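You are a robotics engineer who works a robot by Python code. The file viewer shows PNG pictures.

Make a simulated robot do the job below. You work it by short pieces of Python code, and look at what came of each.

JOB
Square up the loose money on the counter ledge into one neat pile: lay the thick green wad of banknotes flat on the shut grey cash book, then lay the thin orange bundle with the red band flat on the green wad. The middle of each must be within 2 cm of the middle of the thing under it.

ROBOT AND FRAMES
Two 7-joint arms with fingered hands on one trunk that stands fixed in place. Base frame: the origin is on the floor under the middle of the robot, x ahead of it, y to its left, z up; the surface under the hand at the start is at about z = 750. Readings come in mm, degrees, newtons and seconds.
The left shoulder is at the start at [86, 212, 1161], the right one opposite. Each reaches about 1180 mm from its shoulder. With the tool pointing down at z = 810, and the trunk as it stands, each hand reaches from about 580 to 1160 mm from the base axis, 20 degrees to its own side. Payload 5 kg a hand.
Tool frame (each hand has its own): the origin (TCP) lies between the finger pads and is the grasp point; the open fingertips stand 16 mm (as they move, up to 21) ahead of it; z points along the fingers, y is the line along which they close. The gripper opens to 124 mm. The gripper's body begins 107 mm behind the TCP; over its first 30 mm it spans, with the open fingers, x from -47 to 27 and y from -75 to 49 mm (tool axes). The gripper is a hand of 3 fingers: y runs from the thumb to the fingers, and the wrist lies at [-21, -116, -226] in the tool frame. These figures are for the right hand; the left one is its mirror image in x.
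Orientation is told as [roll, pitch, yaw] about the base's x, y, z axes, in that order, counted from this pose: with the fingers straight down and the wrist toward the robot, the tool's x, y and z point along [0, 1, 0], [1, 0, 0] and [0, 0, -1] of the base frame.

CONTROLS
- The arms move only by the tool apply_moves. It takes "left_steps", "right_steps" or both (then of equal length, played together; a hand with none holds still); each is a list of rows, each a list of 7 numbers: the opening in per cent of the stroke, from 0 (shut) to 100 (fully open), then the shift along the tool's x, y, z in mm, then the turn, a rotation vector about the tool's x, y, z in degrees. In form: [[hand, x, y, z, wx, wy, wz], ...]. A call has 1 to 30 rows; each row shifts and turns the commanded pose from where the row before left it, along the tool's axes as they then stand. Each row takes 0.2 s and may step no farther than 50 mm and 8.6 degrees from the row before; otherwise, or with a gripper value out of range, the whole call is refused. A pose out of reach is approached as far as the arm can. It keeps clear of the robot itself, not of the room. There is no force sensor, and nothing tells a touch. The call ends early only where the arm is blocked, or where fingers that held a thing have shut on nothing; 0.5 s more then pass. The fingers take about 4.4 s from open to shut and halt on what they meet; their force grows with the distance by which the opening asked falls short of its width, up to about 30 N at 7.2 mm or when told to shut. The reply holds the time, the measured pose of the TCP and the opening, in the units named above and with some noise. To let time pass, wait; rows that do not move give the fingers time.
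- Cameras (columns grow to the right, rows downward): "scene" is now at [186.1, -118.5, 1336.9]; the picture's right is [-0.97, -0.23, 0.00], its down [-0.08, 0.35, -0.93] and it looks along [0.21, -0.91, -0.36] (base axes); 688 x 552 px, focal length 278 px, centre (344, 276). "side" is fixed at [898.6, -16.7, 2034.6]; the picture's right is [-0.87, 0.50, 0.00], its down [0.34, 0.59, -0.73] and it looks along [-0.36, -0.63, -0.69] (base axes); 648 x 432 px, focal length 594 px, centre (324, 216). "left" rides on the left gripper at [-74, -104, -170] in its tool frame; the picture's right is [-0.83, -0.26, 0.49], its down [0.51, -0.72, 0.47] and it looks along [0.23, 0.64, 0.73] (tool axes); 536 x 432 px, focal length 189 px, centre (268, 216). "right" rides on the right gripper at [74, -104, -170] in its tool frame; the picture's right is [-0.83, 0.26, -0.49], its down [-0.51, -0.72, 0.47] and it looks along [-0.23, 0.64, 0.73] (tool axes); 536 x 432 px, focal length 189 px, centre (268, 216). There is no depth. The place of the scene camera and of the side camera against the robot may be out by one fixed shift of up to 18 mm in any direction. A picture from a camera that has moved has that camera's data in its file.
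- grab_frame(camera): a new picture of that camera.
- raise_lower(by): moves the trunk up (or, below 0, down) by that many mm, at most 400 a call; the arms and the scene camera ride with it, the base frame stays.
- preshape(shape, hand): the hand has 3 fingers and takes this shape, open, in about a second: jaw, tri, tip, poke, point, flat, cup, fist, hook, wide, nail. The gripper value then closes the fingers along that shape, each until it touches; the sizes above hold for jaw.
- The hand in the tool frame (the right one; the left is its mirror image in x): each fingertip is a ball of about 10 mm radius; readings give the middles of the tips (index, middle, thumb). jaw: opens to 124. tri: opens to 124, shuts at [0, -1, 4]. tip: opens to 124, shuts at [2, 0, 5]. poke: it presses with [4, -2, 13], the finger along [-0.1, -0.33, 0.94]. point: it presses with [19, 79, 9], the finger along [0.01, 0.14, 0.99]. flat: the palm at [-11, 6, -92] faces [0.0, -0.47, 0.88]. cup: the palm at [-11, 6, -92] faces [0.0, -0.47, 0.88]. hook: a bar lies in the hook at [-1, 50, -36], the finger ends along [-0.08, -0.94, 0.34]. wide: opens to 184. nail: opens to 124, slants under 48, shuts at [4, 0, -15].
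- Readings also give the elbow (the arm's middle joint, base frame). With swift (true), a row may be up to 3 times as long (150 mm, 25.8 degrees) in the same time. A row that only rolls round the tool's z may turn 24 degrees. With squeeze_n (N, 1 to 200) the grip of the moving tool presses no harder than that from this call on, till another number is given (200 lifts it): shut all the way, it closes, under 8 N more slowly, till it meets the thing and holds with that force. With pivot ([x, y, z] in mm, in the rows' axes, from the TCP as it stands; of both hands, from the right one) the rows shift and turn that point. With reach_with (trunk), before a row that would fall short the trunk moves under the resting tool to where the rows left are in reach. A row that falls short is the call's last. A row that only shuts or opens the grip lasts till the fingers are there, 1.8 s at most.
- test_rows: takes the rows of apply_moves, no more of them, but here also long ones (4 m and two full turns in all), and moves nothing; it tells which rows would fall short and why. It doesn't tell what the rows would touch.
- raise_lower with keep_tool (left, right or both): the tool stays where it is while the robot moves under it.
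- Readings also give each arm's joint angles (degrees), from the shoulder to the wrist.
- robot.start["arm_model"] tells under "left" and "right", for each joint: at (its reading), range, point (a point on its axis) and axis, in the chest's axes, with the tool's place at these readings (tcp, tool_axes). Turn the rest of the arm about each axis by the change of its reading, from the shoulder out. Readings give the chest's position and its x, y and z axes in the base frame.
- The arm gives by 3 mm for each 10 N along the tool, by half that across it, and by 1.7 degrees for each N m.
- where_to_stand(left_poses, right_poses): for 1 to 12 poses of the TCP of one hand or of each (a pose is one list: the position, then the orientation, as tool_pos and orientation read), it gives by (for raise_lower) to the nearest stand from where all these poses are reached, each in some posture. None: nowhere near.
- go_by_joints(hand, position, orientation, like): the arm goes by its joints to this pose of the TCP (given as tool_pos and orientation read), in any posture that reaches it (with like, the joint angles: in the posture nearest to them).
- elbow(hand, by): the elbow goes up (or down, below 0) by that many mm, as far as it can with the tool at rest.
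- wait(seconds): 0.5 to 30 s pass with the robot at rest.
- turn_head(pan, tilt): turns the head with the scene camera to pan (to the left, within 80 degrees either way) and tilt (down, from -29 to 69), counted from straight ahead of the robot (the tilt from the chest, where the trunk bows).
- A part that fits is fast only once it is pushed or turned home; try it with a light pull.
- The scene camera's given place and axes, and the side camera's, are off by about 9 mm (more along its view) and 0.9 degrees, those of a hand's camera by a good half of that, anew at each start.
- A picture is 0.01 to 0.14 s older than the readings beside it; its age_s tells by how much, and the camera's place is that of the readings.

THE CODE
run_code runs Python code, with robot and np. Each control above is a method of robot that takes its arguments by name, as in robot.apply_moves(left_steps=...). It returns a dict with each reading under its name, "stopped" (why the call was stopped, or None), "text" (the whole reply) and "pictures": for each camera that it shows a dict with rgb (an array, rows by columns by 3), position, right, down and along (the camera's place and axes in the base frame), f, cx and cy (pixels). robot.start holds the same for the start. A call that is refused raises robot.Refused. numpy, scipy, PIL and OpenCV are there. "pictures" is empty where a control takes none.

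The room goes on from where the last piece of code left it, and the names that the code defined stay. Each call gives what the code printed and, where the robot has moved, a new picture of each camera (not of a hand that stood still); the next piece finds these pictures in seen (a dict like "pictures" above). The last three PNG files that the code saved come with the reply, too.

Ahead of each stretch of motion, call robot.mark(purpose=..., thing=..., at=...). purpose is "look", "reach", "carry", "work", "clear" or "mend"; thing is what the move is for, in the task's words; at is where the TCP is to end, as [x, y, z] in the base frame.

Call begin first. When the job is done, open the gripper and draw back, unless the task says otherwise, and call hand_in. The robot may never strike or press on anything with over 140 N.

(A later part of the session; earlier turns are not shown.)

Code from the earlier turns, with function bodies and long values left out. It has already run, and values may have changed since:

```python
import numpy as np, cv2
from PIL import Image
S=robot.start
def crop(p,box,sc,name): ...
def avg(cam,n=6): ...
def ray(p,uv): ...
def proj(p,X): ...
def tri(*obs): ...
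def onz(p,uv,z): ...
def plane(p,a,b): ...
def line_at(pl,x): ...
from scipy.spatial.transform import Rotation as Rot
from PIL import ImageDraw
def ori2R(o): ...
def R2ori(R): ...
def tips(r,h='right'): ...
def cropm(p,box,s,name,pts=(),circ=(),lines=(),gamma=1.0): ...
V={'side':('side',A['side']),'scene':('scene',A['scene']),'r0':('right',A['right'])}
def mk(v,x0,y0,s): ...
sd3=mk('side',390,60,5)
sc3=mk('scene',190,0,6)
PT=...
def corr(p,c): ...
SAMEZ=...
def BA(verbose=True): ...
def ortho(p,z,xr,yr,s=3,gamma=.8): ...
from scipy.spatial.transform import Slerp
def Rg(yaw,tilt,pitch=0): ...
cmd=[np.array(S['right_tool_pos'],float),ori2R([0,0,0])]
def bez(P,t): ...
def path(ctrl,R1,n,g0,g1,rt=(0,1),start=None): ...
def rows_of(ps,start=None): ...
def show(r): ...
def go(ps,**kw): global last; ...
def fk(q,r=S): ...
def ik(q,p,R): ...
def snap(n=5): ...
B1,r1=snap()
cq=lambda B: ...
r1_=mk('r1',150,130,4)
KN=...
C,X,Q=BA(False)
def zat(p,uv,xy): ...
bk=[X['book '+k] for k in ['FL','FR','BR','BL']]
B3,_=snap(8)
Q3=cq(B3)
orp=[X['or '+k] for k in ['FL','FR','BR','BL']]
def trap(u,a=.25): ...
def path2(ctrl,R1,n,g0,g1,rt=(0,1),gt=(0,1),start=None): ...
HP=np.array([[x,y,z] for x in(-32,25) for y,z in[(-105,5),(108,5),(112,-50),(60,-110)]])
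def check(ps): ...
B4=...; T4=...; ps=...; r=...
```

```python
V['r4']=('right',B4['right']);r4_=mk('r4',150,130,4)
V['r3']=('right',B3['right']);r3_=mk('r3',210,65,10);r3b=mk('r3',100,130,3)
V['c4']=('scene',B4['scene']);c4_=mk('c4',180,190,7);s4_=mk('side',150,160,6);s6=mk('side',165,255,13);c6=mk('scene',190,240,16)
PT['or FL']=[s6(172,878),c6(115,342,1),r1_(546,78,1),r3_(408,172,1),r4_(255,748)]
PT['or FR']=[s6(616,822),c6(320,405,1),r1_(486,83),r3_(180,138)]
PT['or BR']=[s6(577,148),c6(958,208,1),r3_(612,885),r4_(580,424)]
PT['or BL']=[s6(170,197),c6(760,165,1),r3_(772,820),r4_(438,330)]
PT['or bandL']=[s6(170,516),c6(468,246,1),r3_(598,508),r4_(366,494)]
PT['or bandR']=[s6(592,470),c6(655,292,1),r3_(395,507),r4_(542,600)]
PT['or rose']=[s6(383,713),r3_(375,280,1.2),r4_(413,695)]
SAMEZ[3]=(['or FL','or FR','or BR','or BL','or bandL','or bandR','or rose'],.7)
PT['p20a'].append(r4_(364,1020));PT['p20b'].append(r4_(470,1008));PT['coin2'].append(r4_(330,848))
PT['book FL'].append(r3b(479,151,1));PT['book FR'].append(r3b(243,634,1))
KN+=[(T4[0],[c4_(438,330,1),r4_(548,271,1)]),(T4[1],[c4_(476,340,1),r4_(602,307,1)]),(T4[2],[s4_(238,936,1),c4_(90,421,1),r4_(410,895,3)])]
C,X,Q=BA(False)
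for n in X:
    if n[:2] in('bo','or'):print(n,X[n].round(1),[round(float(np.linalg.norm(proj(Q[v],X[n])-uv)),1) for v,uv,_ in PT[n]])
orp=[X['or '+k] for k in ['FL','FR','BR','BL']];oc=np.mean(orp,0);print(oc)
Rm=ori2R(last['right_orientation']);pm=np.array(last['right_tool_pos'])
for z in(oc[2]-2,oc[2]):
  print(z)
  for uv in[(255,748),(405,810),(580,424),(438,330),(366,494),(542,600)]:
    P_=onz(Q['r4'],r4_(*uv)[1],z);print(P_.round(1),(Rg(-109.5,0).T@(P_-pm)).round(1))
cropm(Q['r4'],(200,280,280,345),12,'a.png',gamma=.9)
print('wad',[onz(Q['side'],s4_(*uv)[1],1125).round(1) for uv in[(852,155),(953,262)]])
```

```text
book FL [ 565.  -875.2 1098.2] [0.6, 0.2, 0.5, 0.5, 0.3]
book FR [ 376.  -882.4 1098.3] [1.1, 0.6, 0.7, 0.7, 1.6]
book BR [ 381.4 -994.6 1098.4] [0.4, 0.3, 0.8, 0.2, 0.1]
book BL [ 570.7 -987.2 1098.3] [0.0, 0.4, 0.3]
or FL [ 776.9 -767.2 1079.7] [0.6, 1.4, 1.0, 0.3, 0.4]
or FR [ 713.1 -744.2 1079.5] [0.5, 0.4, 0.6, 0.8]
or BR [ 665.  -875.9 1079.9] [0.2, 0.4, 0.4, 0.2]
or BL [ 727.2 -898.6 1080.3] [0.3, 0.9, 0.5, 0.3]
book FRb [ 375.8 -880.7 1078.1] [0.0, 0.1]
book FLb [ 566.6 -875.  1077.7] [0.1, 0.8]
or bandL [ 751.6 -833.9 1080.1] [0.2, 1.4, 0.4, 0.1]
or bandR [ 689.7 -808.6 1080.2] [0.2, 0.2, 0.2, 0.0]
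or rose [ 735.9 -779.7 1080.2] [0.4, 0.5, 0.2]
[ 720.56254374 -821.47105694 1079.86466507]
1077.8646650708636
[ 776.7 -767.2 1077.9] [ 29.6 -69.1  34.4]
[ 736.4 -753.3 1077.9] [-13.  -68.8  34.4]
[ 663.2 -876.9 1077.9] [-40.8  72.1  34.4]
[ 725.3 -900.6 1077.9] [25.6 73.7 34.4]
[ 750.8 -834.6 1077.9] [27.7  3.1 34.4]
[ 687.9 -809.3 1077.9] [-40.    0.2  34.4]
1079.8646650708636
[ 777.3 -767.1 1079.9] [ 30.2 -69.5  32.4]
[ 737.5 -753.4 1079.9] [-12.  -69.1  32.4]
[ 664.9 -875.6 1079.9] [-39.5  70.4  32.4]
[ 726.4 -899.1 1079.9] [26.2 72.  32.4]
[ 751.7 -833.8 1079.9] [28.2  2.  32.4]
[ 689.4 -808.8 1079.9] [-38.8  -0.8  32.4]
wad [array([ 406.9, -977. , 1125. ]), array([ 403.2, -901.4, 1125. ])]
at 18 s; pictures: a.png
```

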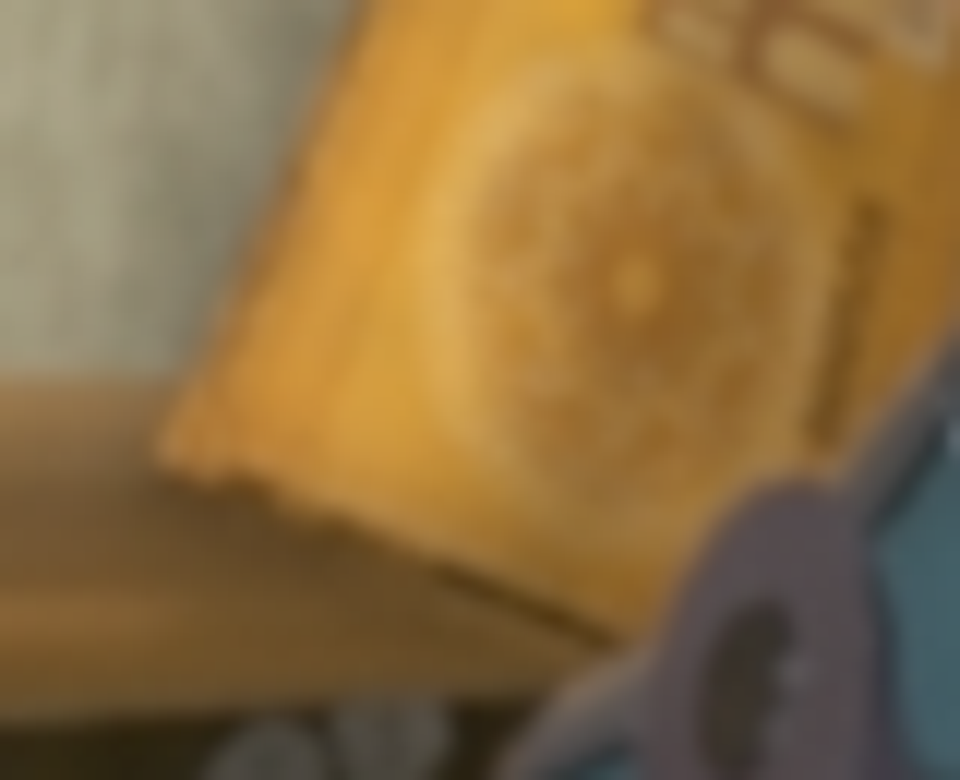

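```python
robot.mark(purpose="reach",thing="thin orange bundle with the red band",at=[725,-824,1075])
ps=path([[724.3,-825,1076.5]],Rg(-110.2,2,-1.5),7,84,82)
r=go(ps);print(tips(r).round(1))
B5,_=snap(4);Q5=cq(B5);T5=tips(r)
cropm(Q5['right'],(170,140,380,400),4,'a.png',pts=orp,circ=[(t,10) for t in T5],gamma=.8)
cropm(Q5['scene'],(185,225,265,285),14,'c.png',pts=orp,circ=[(t,10) for t in T5],gamma=.7)
```

```text
stopped None
t 20.0
right_tool_pos [724.3, -822.8, 1077.9]
right_orientation [-2.1, -2.1, -110.1]
right_opening 150.4
right_fingertips [[8.0, 85.5, -3.9], [-15.9, 86.4, -3.8], [0.4, -85.6, -4.7]]
right_joint angles [120.5, 62.0, -65.7, 57.6, 34.9, -114.3, 86.9]
right_elbow [340.1, -620.9, 1165.6]
chest position [68.6, 0.7, 1171.9]
cmd [ 724.3 -825.  1076.5] [  -2.    -1.5 -110.2]
[[ 702.6 -905.7 1084.6]
 [ 679.9 -898.3 1085.4]
 [ 754.3 -742.5 1079.4]]
at 20 s; pictures: scene, right, side, a.png, c.png
```

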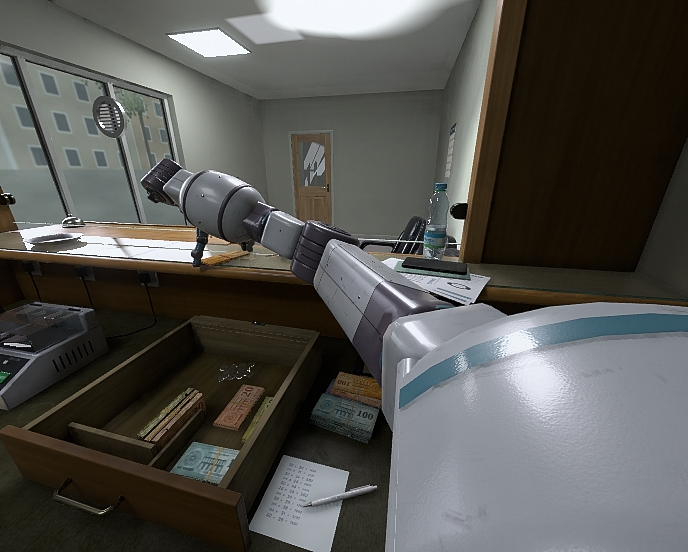

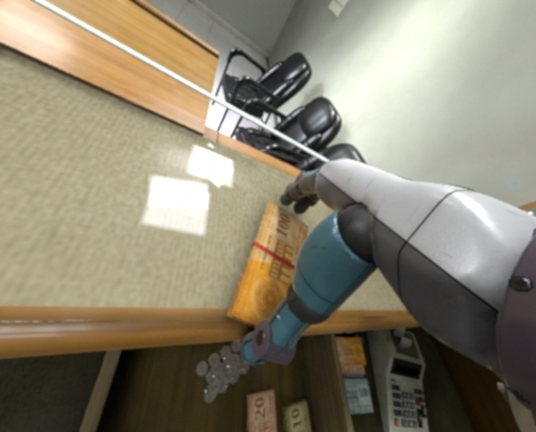

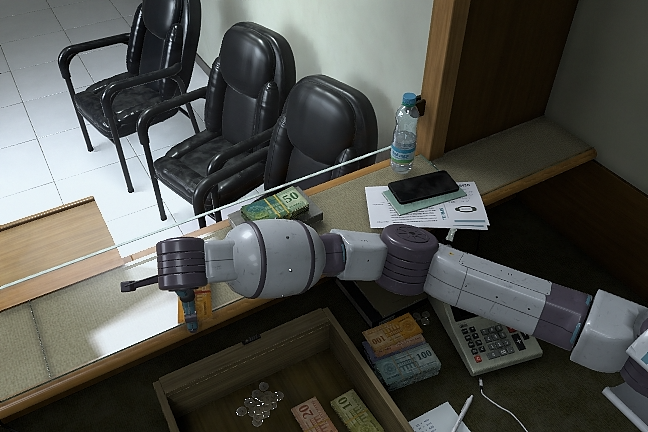

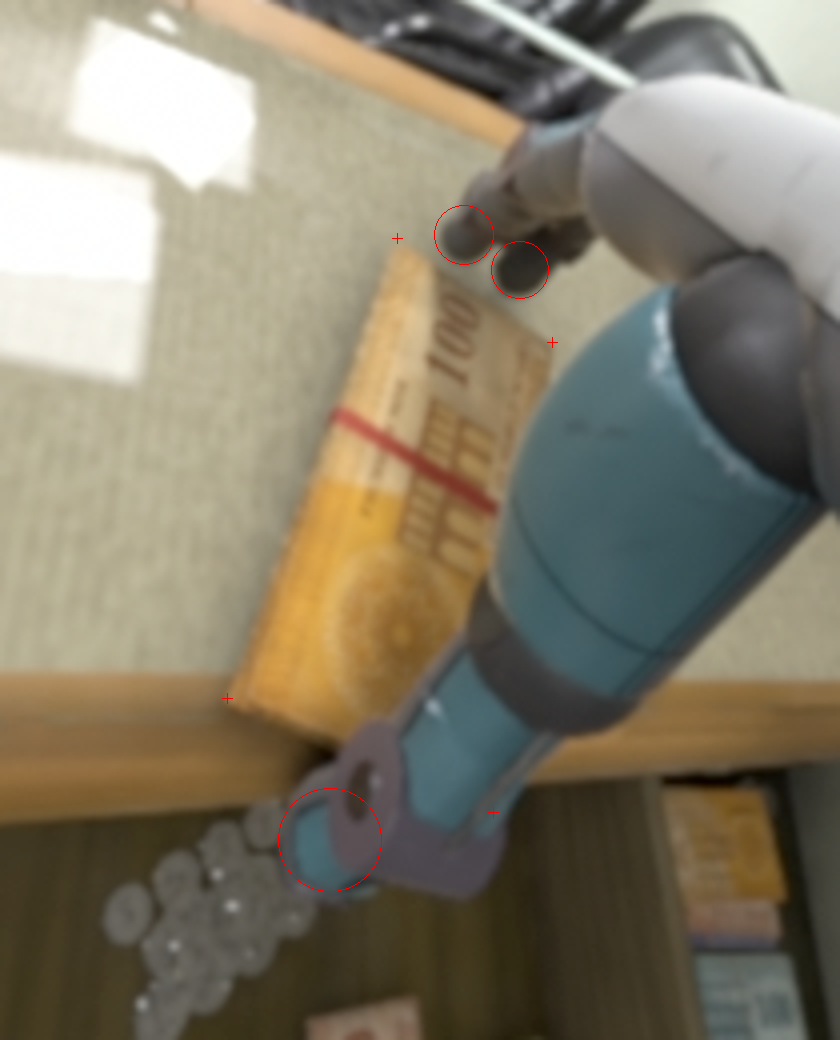

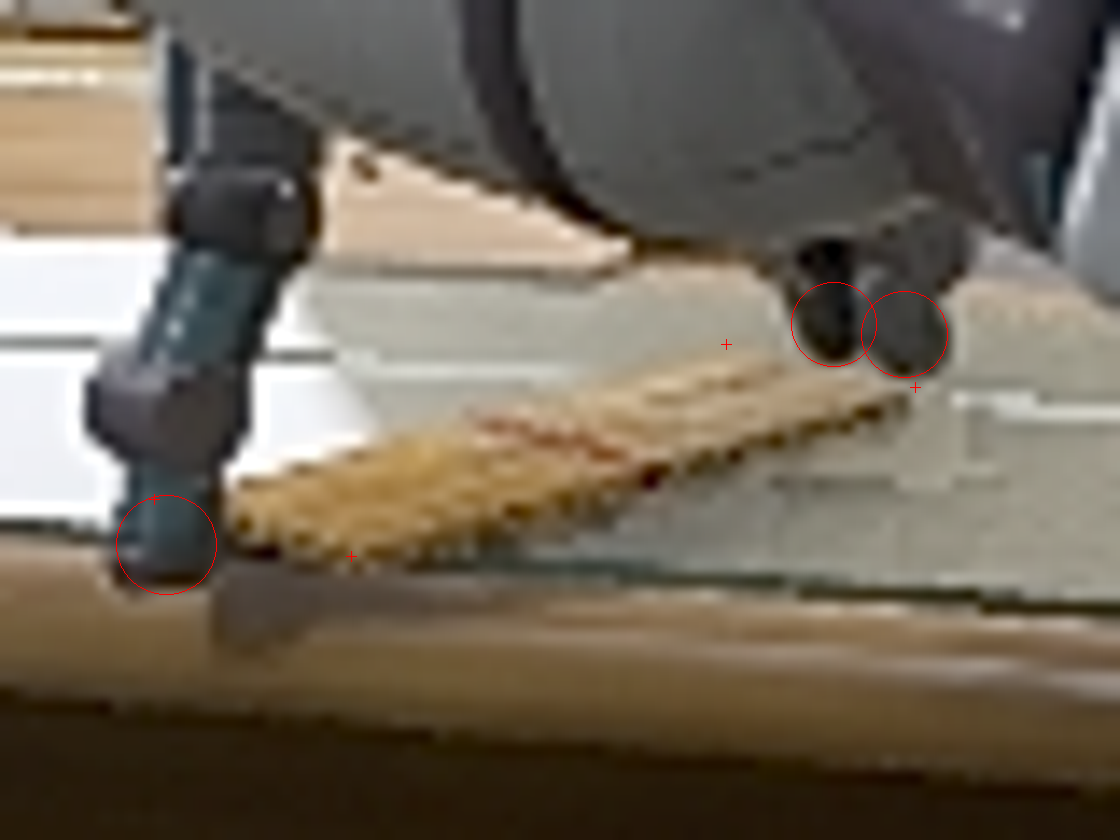

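```python
p0=cmd[0].copy()
ps=[(p0+[0,0,d],cmd[1],0) for d in(1.5,3,4,4)]
r=go(ps,squeeze_n=8);print(tips(r).round(1))
B6,_=snap(4);Q6=cq(B6);T6=tips(r)
cropm(Q6['right'],(170,140,380,400),4,'a.png',pts=orp,circ=[(t,10) for t in T6],gamma=.8)
cropm(Q6['scene'],(185,225,265,285),14,'c.png',pts=orp,circ=[(t,10) for t in T6],gamma=.7)
```

```text
stopped None
t 21.1
right_tool_pos [723.0, -823.3, 1084.6]
right_orientation [-2.1, -2.4, -110.1]
right_opening 133.1
right_fingertips [[6.9, 73.6, 2.8], [-15.0, 78.4, 1.5], [-0.3, -81.1, -1.9]]
right_joint angles [121.0, 61.8, -65.8, 57.5, 34.3, -114.5, 86.5]
right_elbow [341.8, -616.9, 1167.2]
chest position [68.4, 2.7, 1171.9]
cmd [ 724.3 -825.  1080.5] [  -2.    -1.5 -110.2]
[[ 704.1 -894.8 1084.6]
 [ 681.9 -891.7 1086.9]
 [ 750.7 -747.1 1083.1]]
at 21 s; pictures: scene, right, side, a.png, c.png
```

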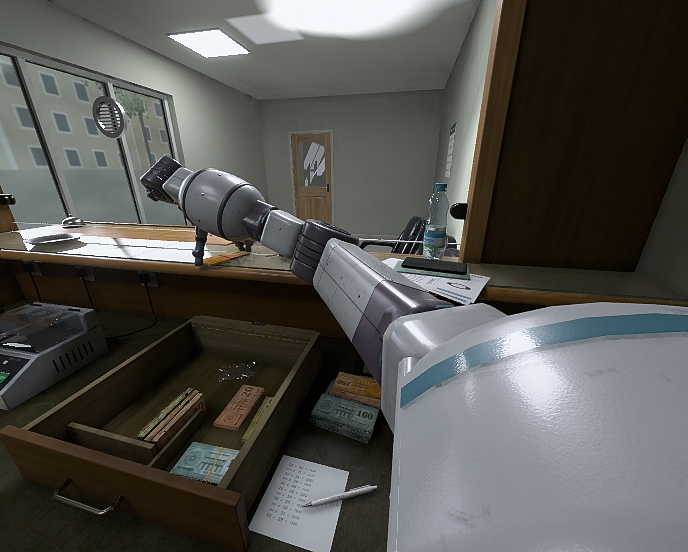

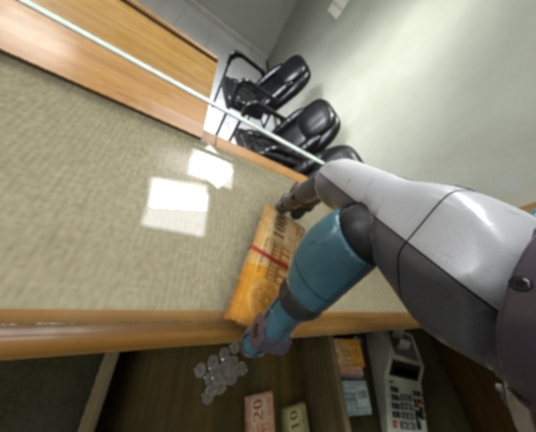

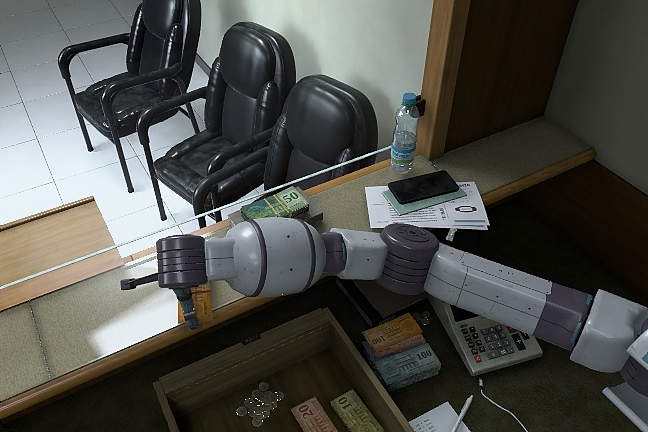

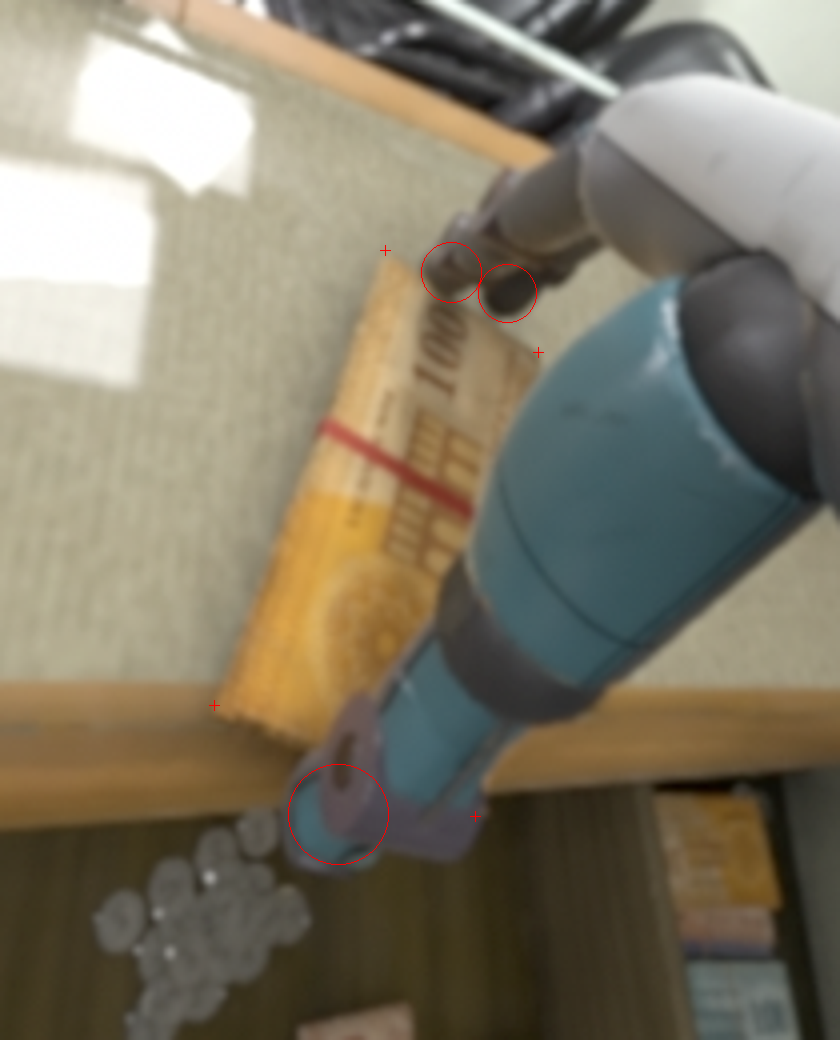

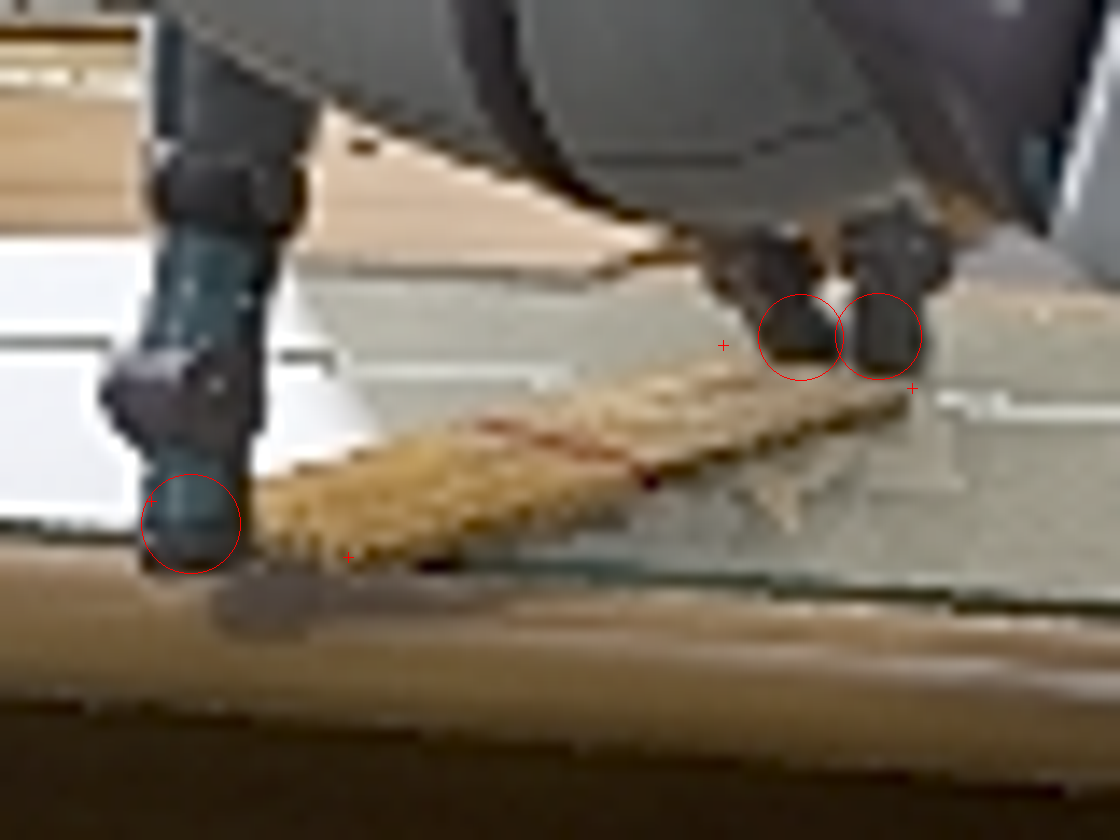

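```python
robot.mark(purpose="carry",thing="thin orange bundle with the red band",at=[475,-925,1135])
p0=cmd[0].copy()
ps=[(p0+[0,0,d],cmd[1],0) for d in(2,5,9,15,22,27)]
r=go(ps);print(tips(r).round(1))
B7,_=snap(4);Q7=cq(B7);T7=tips(r)
cropm(Q7['right'],(170,140,380,400),4,'a.png',pts=orp,circ=[(t,10) for t in T7],gamma=.8)
cropm(Q7['scene'],(185,225,265,285),14,'c.png',pts=orp,circ=[(t,10) for t in T7],gamma=.7)
```

```text
stopped None
t 22.8
right_tool_pos [723.4, -824.8, 1106.4]
right_orientation [-2.2, -1.5, -110.1]
right_opening 117.6
right_fingertips [[7.8, 62.3, 5.6], [-16.4, 66.8, 4.8], [0.3, -72.0, 2.5]]
right_joint angles [124.6, 61.3, -68.0, 55.7, 35.3, -115.1, 85.0]
right_elbow [344.4, -614.7, 1185.0]
chest position [67.0, 1.4, 1169.8]
cmd [ 724.3 -825.  1107.5] [  -2.    -1.5 -110.2]
[[ 709.1 -886.  1102.1]
 [ 684.9 -881.9 1104. ]
 [ 748.3 -757.3 1102. ]]
at 26 s; pictures: scene, right, side, a.png, c.png
```

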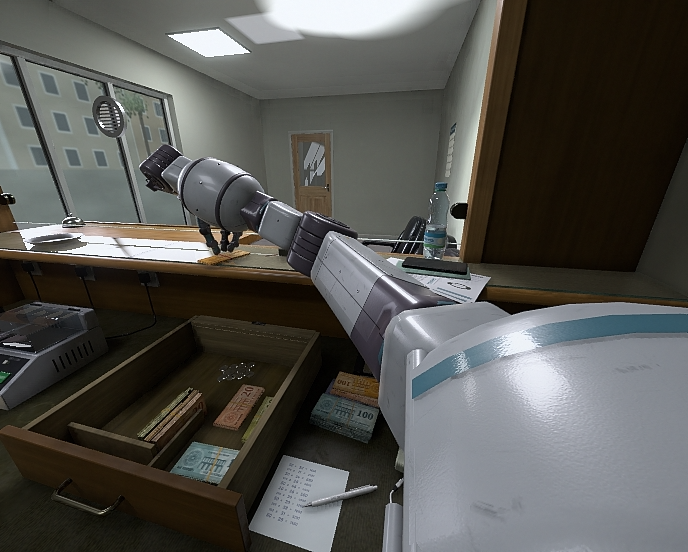

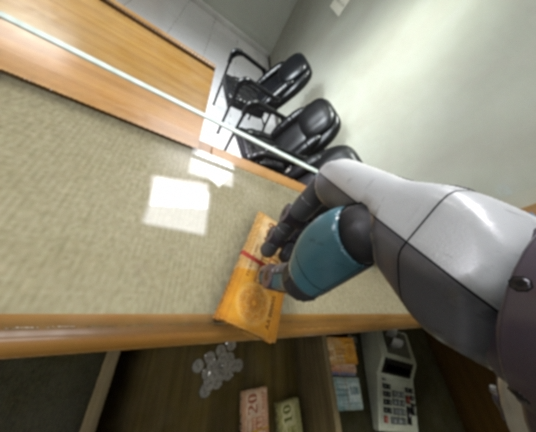

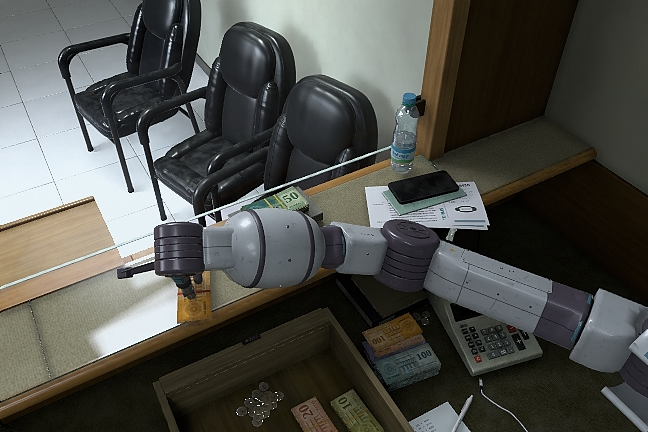

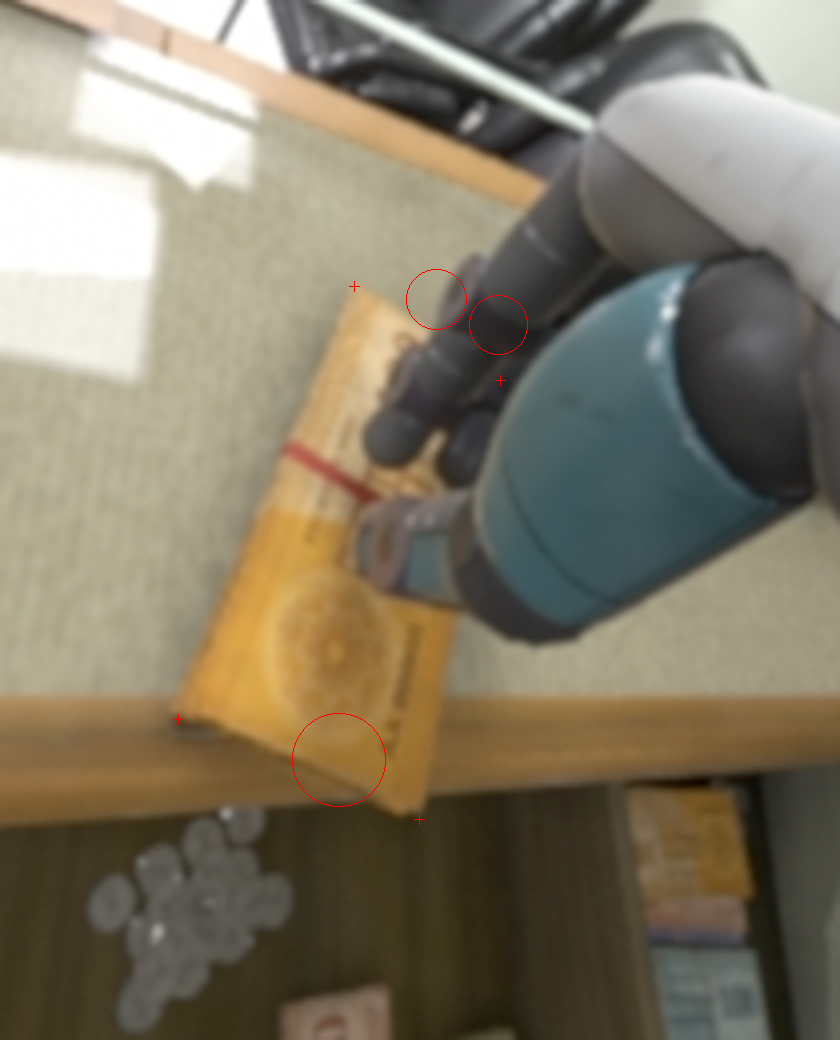

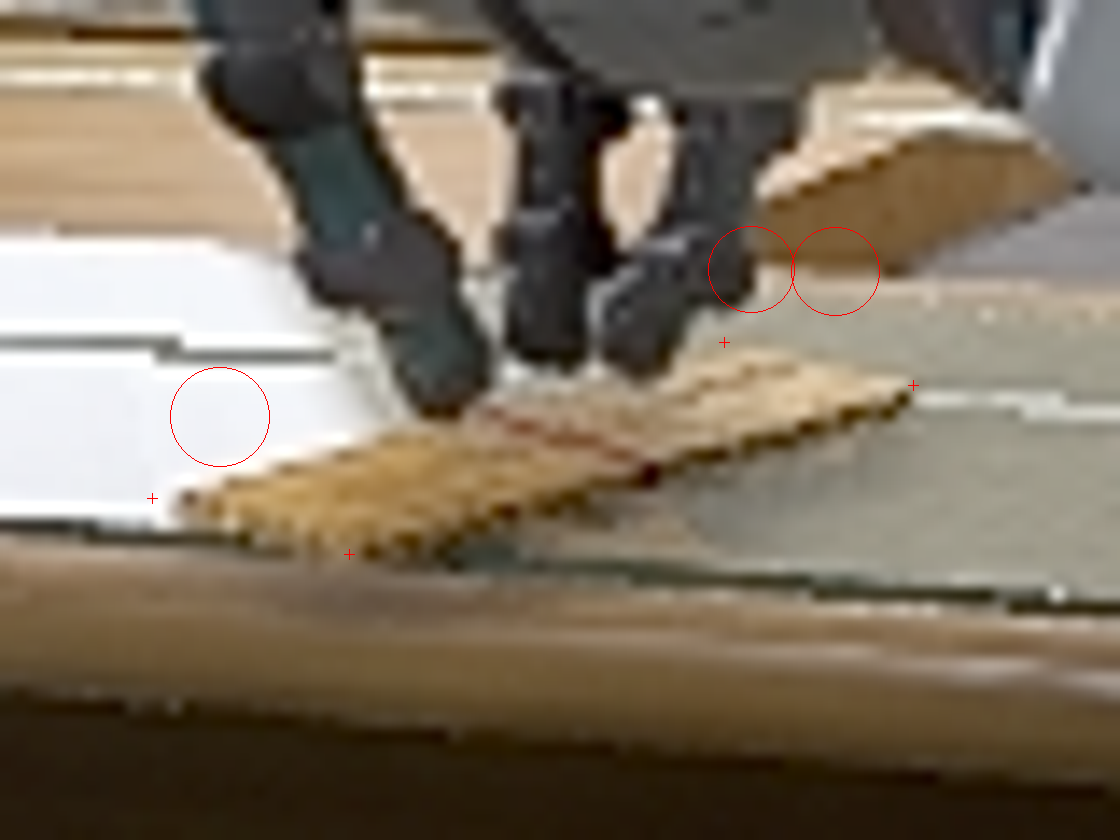

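```python
B8,_=snap(8);Q8=cq(B8)
def prof(p,x0,x1,z=1075,yr=(-800,-690)):
    ys=np.arange(yr[0],yr[1],.25);xs=np.linspace(x0,x1,60)
    G=np.stack(np.broadcast_arrays(xs[:,None],ys[None,:],z),-1).astype(float);uv=proj(p,G)-.5
    im=cv2.remap(p['rgb'],uv[...,0].astype(np.float32),uv[...,1].astype(np.float32),cv2.INTER_CUBIC)
    return im
rowsim=[];labs=[]
for nm,p,x0,x1 in[('side',Q['side'],560,680),('side',Q['side'],800,900),('scene',Q['scene'],560,660),('r1',Q['r1'],300,360),('r2',Q['r2'],300,360),('r3',Q['r3'],400,500),('r4',Q['r4'],800,900),('r8',Q8['right'],800,900),('r8',Q8['right'],600,680)]:
    rowsim.append(prof(p,x0,x1));labs.append(nm+str(np.round(p['position'][1:])))
im=np.concatenate(rowsim,0);im=Image.fromarray((255*(im/255.)**.7).astype(np.uint8)).resize((1320,len(rowsim)*90),Image.BICUBIC);d=ImageDraw.Draw(im)
for i,l in enumerate(labs):
    d.text((1150,i*90+30),l,fill='cyan')
    for y in range(-800,-690,10):d.line([(y+800)*12,i*90,(y+800)*12,i*90+8],fill='red');d.text(((y+800)*12+2,i*90),str(y),fill='red')
im.save('a.png')
cropm(Q8['right'],(200,280,300,355),12,'b.png',gamma=.9)
```

```text
at 26 s; pictures: a.png, b.png
```

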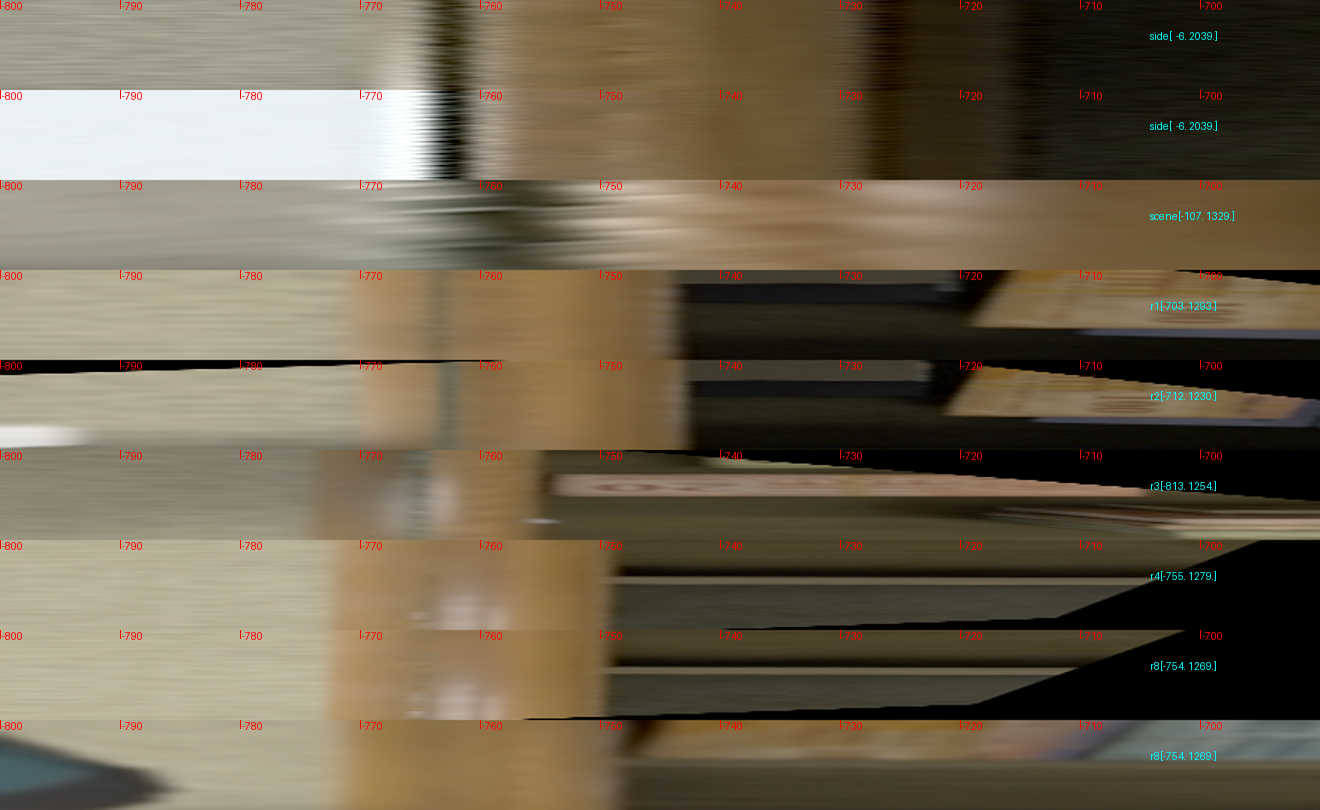

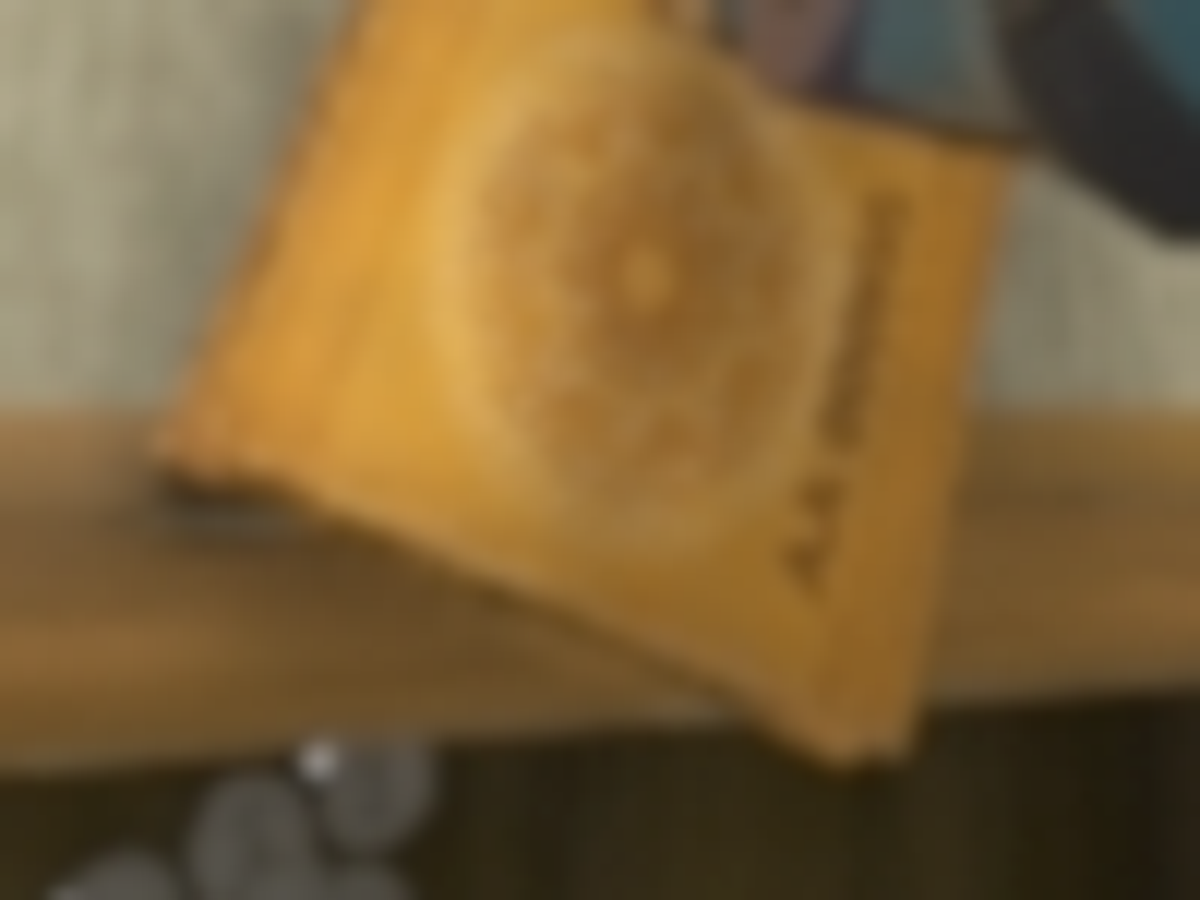

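```python
r8_=mk('r8',170,140,4)
for nm,uv in[('FL',(178,712)),('FR',(421,808)),('BL',(355,287)),('bandL',(285,447)),('rose',(335,652))]:
    print(nm,onz(Q8['right'],r8_(*uv)[1],1080).round(1),X['or '+nm].round(1))
Rs=ori2R(S['right_orientation']);pc=S['pictures']['right']
camR=Rs.T@np.array([pc['right'],pc['down'],pc['along']]).T;camp=Rs.T@(pc['position']-np.array(S['right_tool_pos']))
def tcp_from(p):
    R=np.array([p['right'],p['down'],p['along']]).T@camR.T;return (p['position']-R@camp).round(1),R2ori(R).round(1)
print(tcp_from(B8['right']),tcp_from(B4['right']),tcp_from(B5['right']),tcp_from(B1['right']))
test=[(np.array([724,-825,1082.]),Rg(-110,1,-3),82),(np.array([726,-780,1082.]),Rg(-80,1,-3),71),(np.array([720,-770,1110.]),Rg(-70,0,0),71),(np.array([715,-733,1110.]),Rg(10,0,0),46),(np.array([715,-733,1082.]),Rg(10,0,0),46),(np.array([700,-780,1160.]),Rg(0,0,0),46),(np.array([521,-912,1160.]),Rg(-87,0,0),46),(np.array([521,-912,1135.]),Rg(-87,0,-5),46),(np.array([474,-925,1160.]),Rg(-87,0,-35),46)]
print(robot.test_rows(right_steps=rows_of(test))['text'])
for nm,a,b in[('PIP',sd3(240,972),sc3(172,765)),('DIP',sd3(197,1048),sc3(163,925)),('MCP',sd3(297,830),sc3(235,470))]:
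    P_,e=tri((Q['side'],a[1]),(Q['scene'],b[1]));print(nm,(Rs.T@(P_-S['right_tool_pos'])).round(1),e)
```

```text
FL [ 777.2 -768.7 1080. ] [ 776.9 -767.2 1079.7]
FR [ 712.9 -746.6 1080. ] [ 713.1 -744.2 1079.5]
BL [ 726.8 -898.5 1080. ] [ 727.2 -898.6 1080.3]
bandL [ 752.2 -835.7 1080. ] [ 751.6 -833.9 1080.1]
rose [ 736.7 -781.9 1080. ] [ 735.9 -779.7 1080.2]
(array([ 720.3, -824.1, 1107.1]), array([  -1.9,   -1.5, -110.2])) (array([ 722.8, -822.5, 1113.9]), array([  -1.6,   -0. , -109.5])) (array([ 719.6, -822.7, 1077.6]), array([  -1.9,   -2.2, -110.2])) (array([ 453.1, -810.9, 1152.5]), array([-14.8,   0.1,   8.1]))
every row is in reach
right fingertips at the last pose, as now bent (base frame): [[482.0, -931.0, 1158.0], [458.0, -936.0, 1161.0], [473.0, -911.0, 1145.0]]
PIP [ 21.9  54.4 -45.1] [0.4, 0.4]
DIP [ 19.7  64.1 -14.5] [0.1, 0.1]
MCP [ 16.9  36.3 -95.4] [1.9, 1.9]
at 26 s; pictures: scene, side
```

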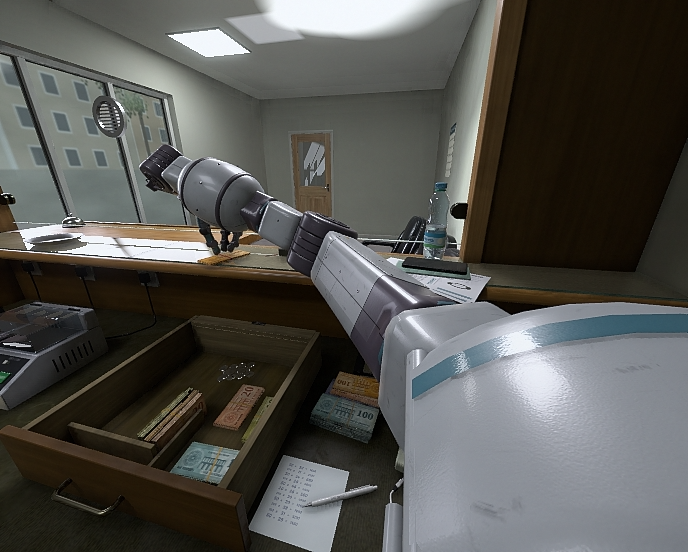

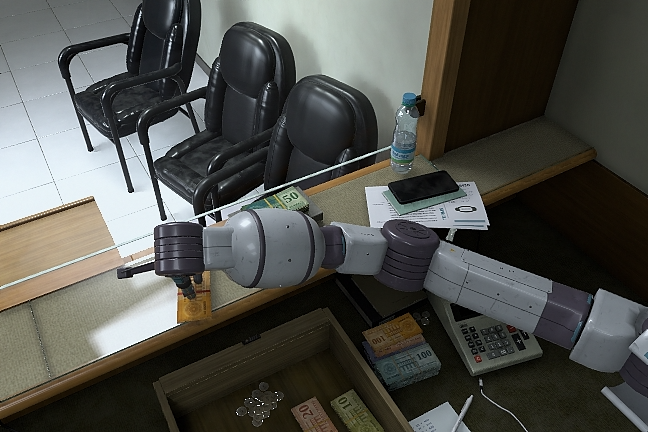

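```python
robot.mark(purpose="mend",thing="thin orange bundle with the red band",at=[724,-824,1082])
ps=[(cmd[0],cmd[1],42),(cmd[0],cmd[1],83)]
r=go(ps)
if r['right_opening']>146:
    ps=path([[724.3,-824.5,1082.5]],Rg(-110.2,1,-3),5,83,82)
    ps.append((ps[-1][0],ps[-1][1],70))
    r=go(ps,squeeze_n=5);print(tips(r).round(1))
    B9,_=snap(4);Q9=cq(B9);T9=tips(r)
    cropm(Q9['right'],(170,140,380,400),4,'a.png',pts=orp,circ=[(t,10) for t in T9],gamma=.8)
    cropm(Q9['scene'],(185,225,265,285),14,'c.png',pts=orp,circ=[(t,10) for t in T9],gamma=.7)
```

```text
stopped None
t 29.7
right_tool_pos [723.4, -824.8, 1106.4]
right_orientation [-2.1, -1.5, -110.1]
right_opening 153.1
right_fingertips [[9.1, 84.3, -4.4], [-15.6, 85.8, -4.1], [-0.4, -87.2, -6.1]]
right_joint angles [124.6, 61.3, -67.9, 55.8, 35.2, -115.1, 85.1]
right_elbow [344.4, -614.7, 1185.0]
chest position [67.2, 1.2, 1169.8]
cmd [ 724.3 -825.  1107.5] [  -2.    -1.5 -110.2]
stopped None
t 32.2
right_tool_pos [722.9, -824.9, 1083.1]
right_orientation [-1.1, -3.1, -110.0]
right_opening 136.6
right_fingertips [[8.2, 76.2, 1.1], [-15.3, 77.5, 1.9], [0.1, -77.2, -0.8]]
right_joint angles [121.6, 62.5, -67.5, 58.6, 35.2, -113.9, 87.8]
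right_elbow [337.0, -621.2, 1170.2]
chest position [66.9, 1.6, 1169.8]
cmd [ 724.3 -824.5 1082.5] [  -1.    -3.  -110.2]
[[ 704.5 -899.3 1086. ]
 [ 682.  -892.5 1085.7]
 [ 749.4 -752.5 1079.7]]
at 32 s; pictures: scene, right, side, a.png, c.png
```

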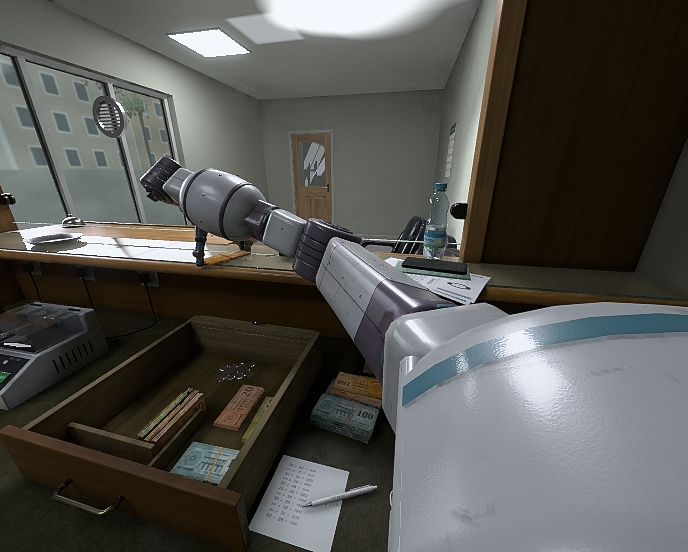

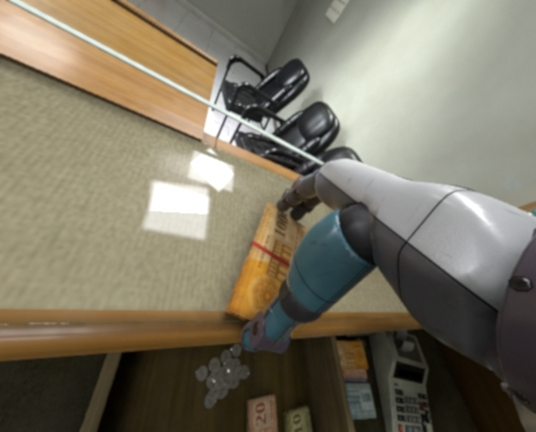

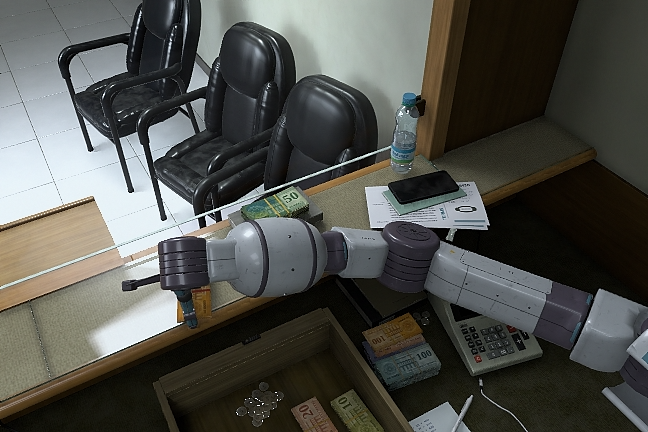

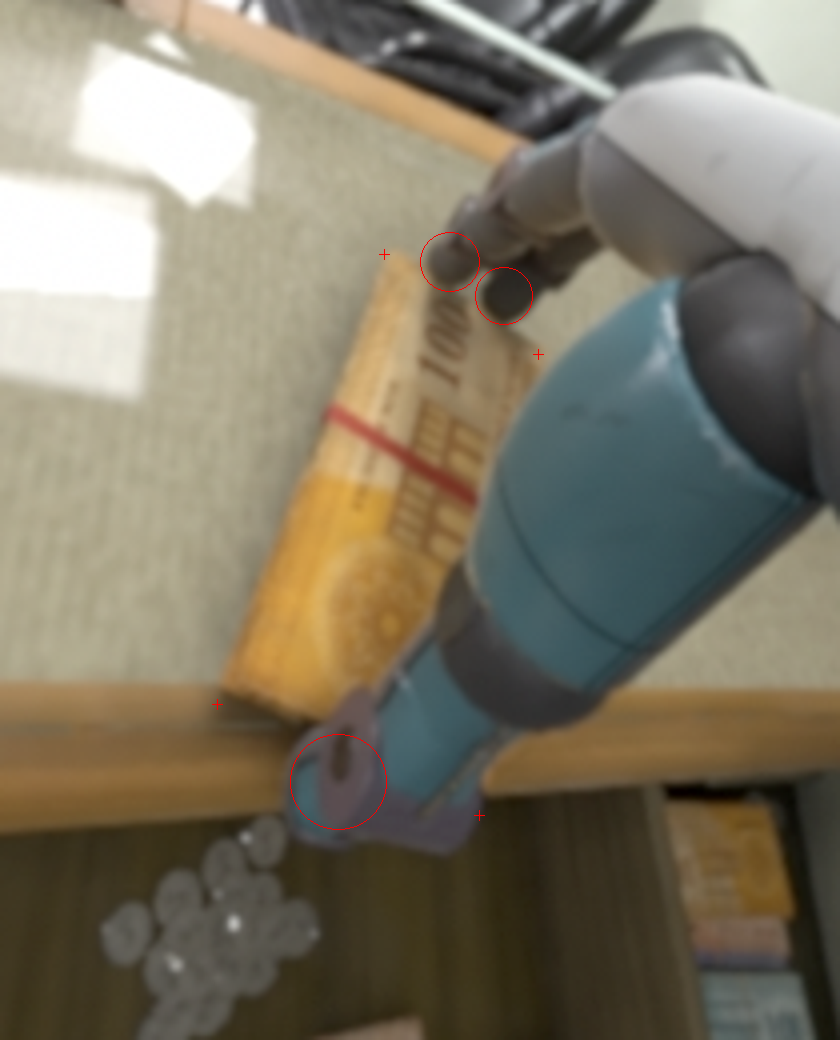

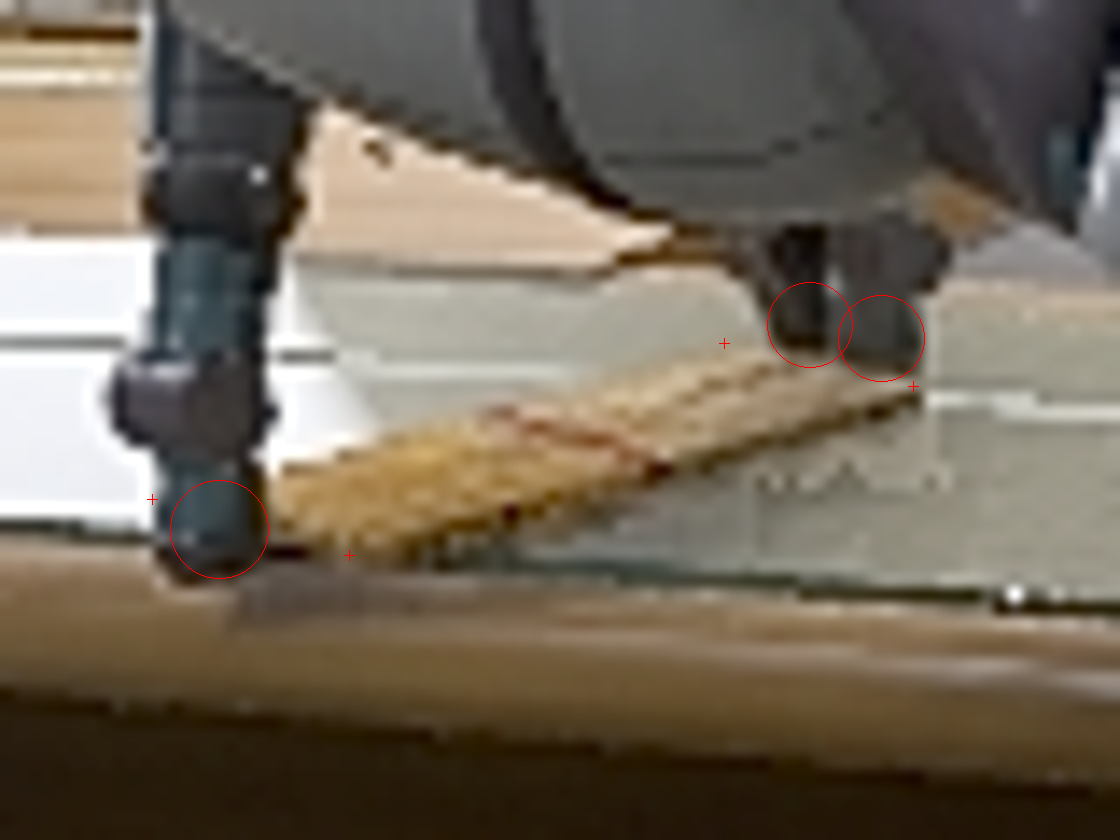

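```python
robot.mark(purpose="work",thing="thin orange bundle with the red band",at=[727,-777,1082])
p0=cmd[0].copy()
ps=path([p0+[0,1,-1.2],[727,-800,1081.5],[727,-777.5,1081.5]],Rg(-80,1,-3),11,70,70)
r=go(ps);print(tips(r).round(1))
B10,_=snap(4);Q10=cq(B10);T10=tips(r)
cropm(Q10['right'],(170,140,380,400),4,'a.png',circ=[(t,10) for t in T10],gamma=.8)
cropm(Q10['scene'],(175,225,265,290),12,'c.png',circ=[(t,10) for t in T10],gamma=.7)
ortho(Q10['right'],1080,(620,820),(-890,-670),4).save('b.png')
```

```text
stopped None
t 34.9
right_tool_pos [725.7, -776.8, 1082.6]
right_orientation [-0.9, -3.8, -80.3]
right_opening 134.1
right_fingertips [[8.2, 76.2, 1.1], [-15.8, 76.8, 2.4], [0.2, -76.8, 0.3]]
right_joint angles [117.8, 71.9, -66.3, 78.6, 42.7, -102.1, 73.9]
right_elbow [265.2, -655.8, 1163.0]
chest position [68.8, 0.2, 1172.3]
cmd [ 727.  -777.5 1081.5] [ -1.  -3. -80.]
[[ 746.6 -850.4 1086.4]
 [ 723.  -855.1 1085.5]
 [ 713.  -701.3 1077.2]]
at 35 s; pictures: scene, right, side, a.png, c.png, b.png
```

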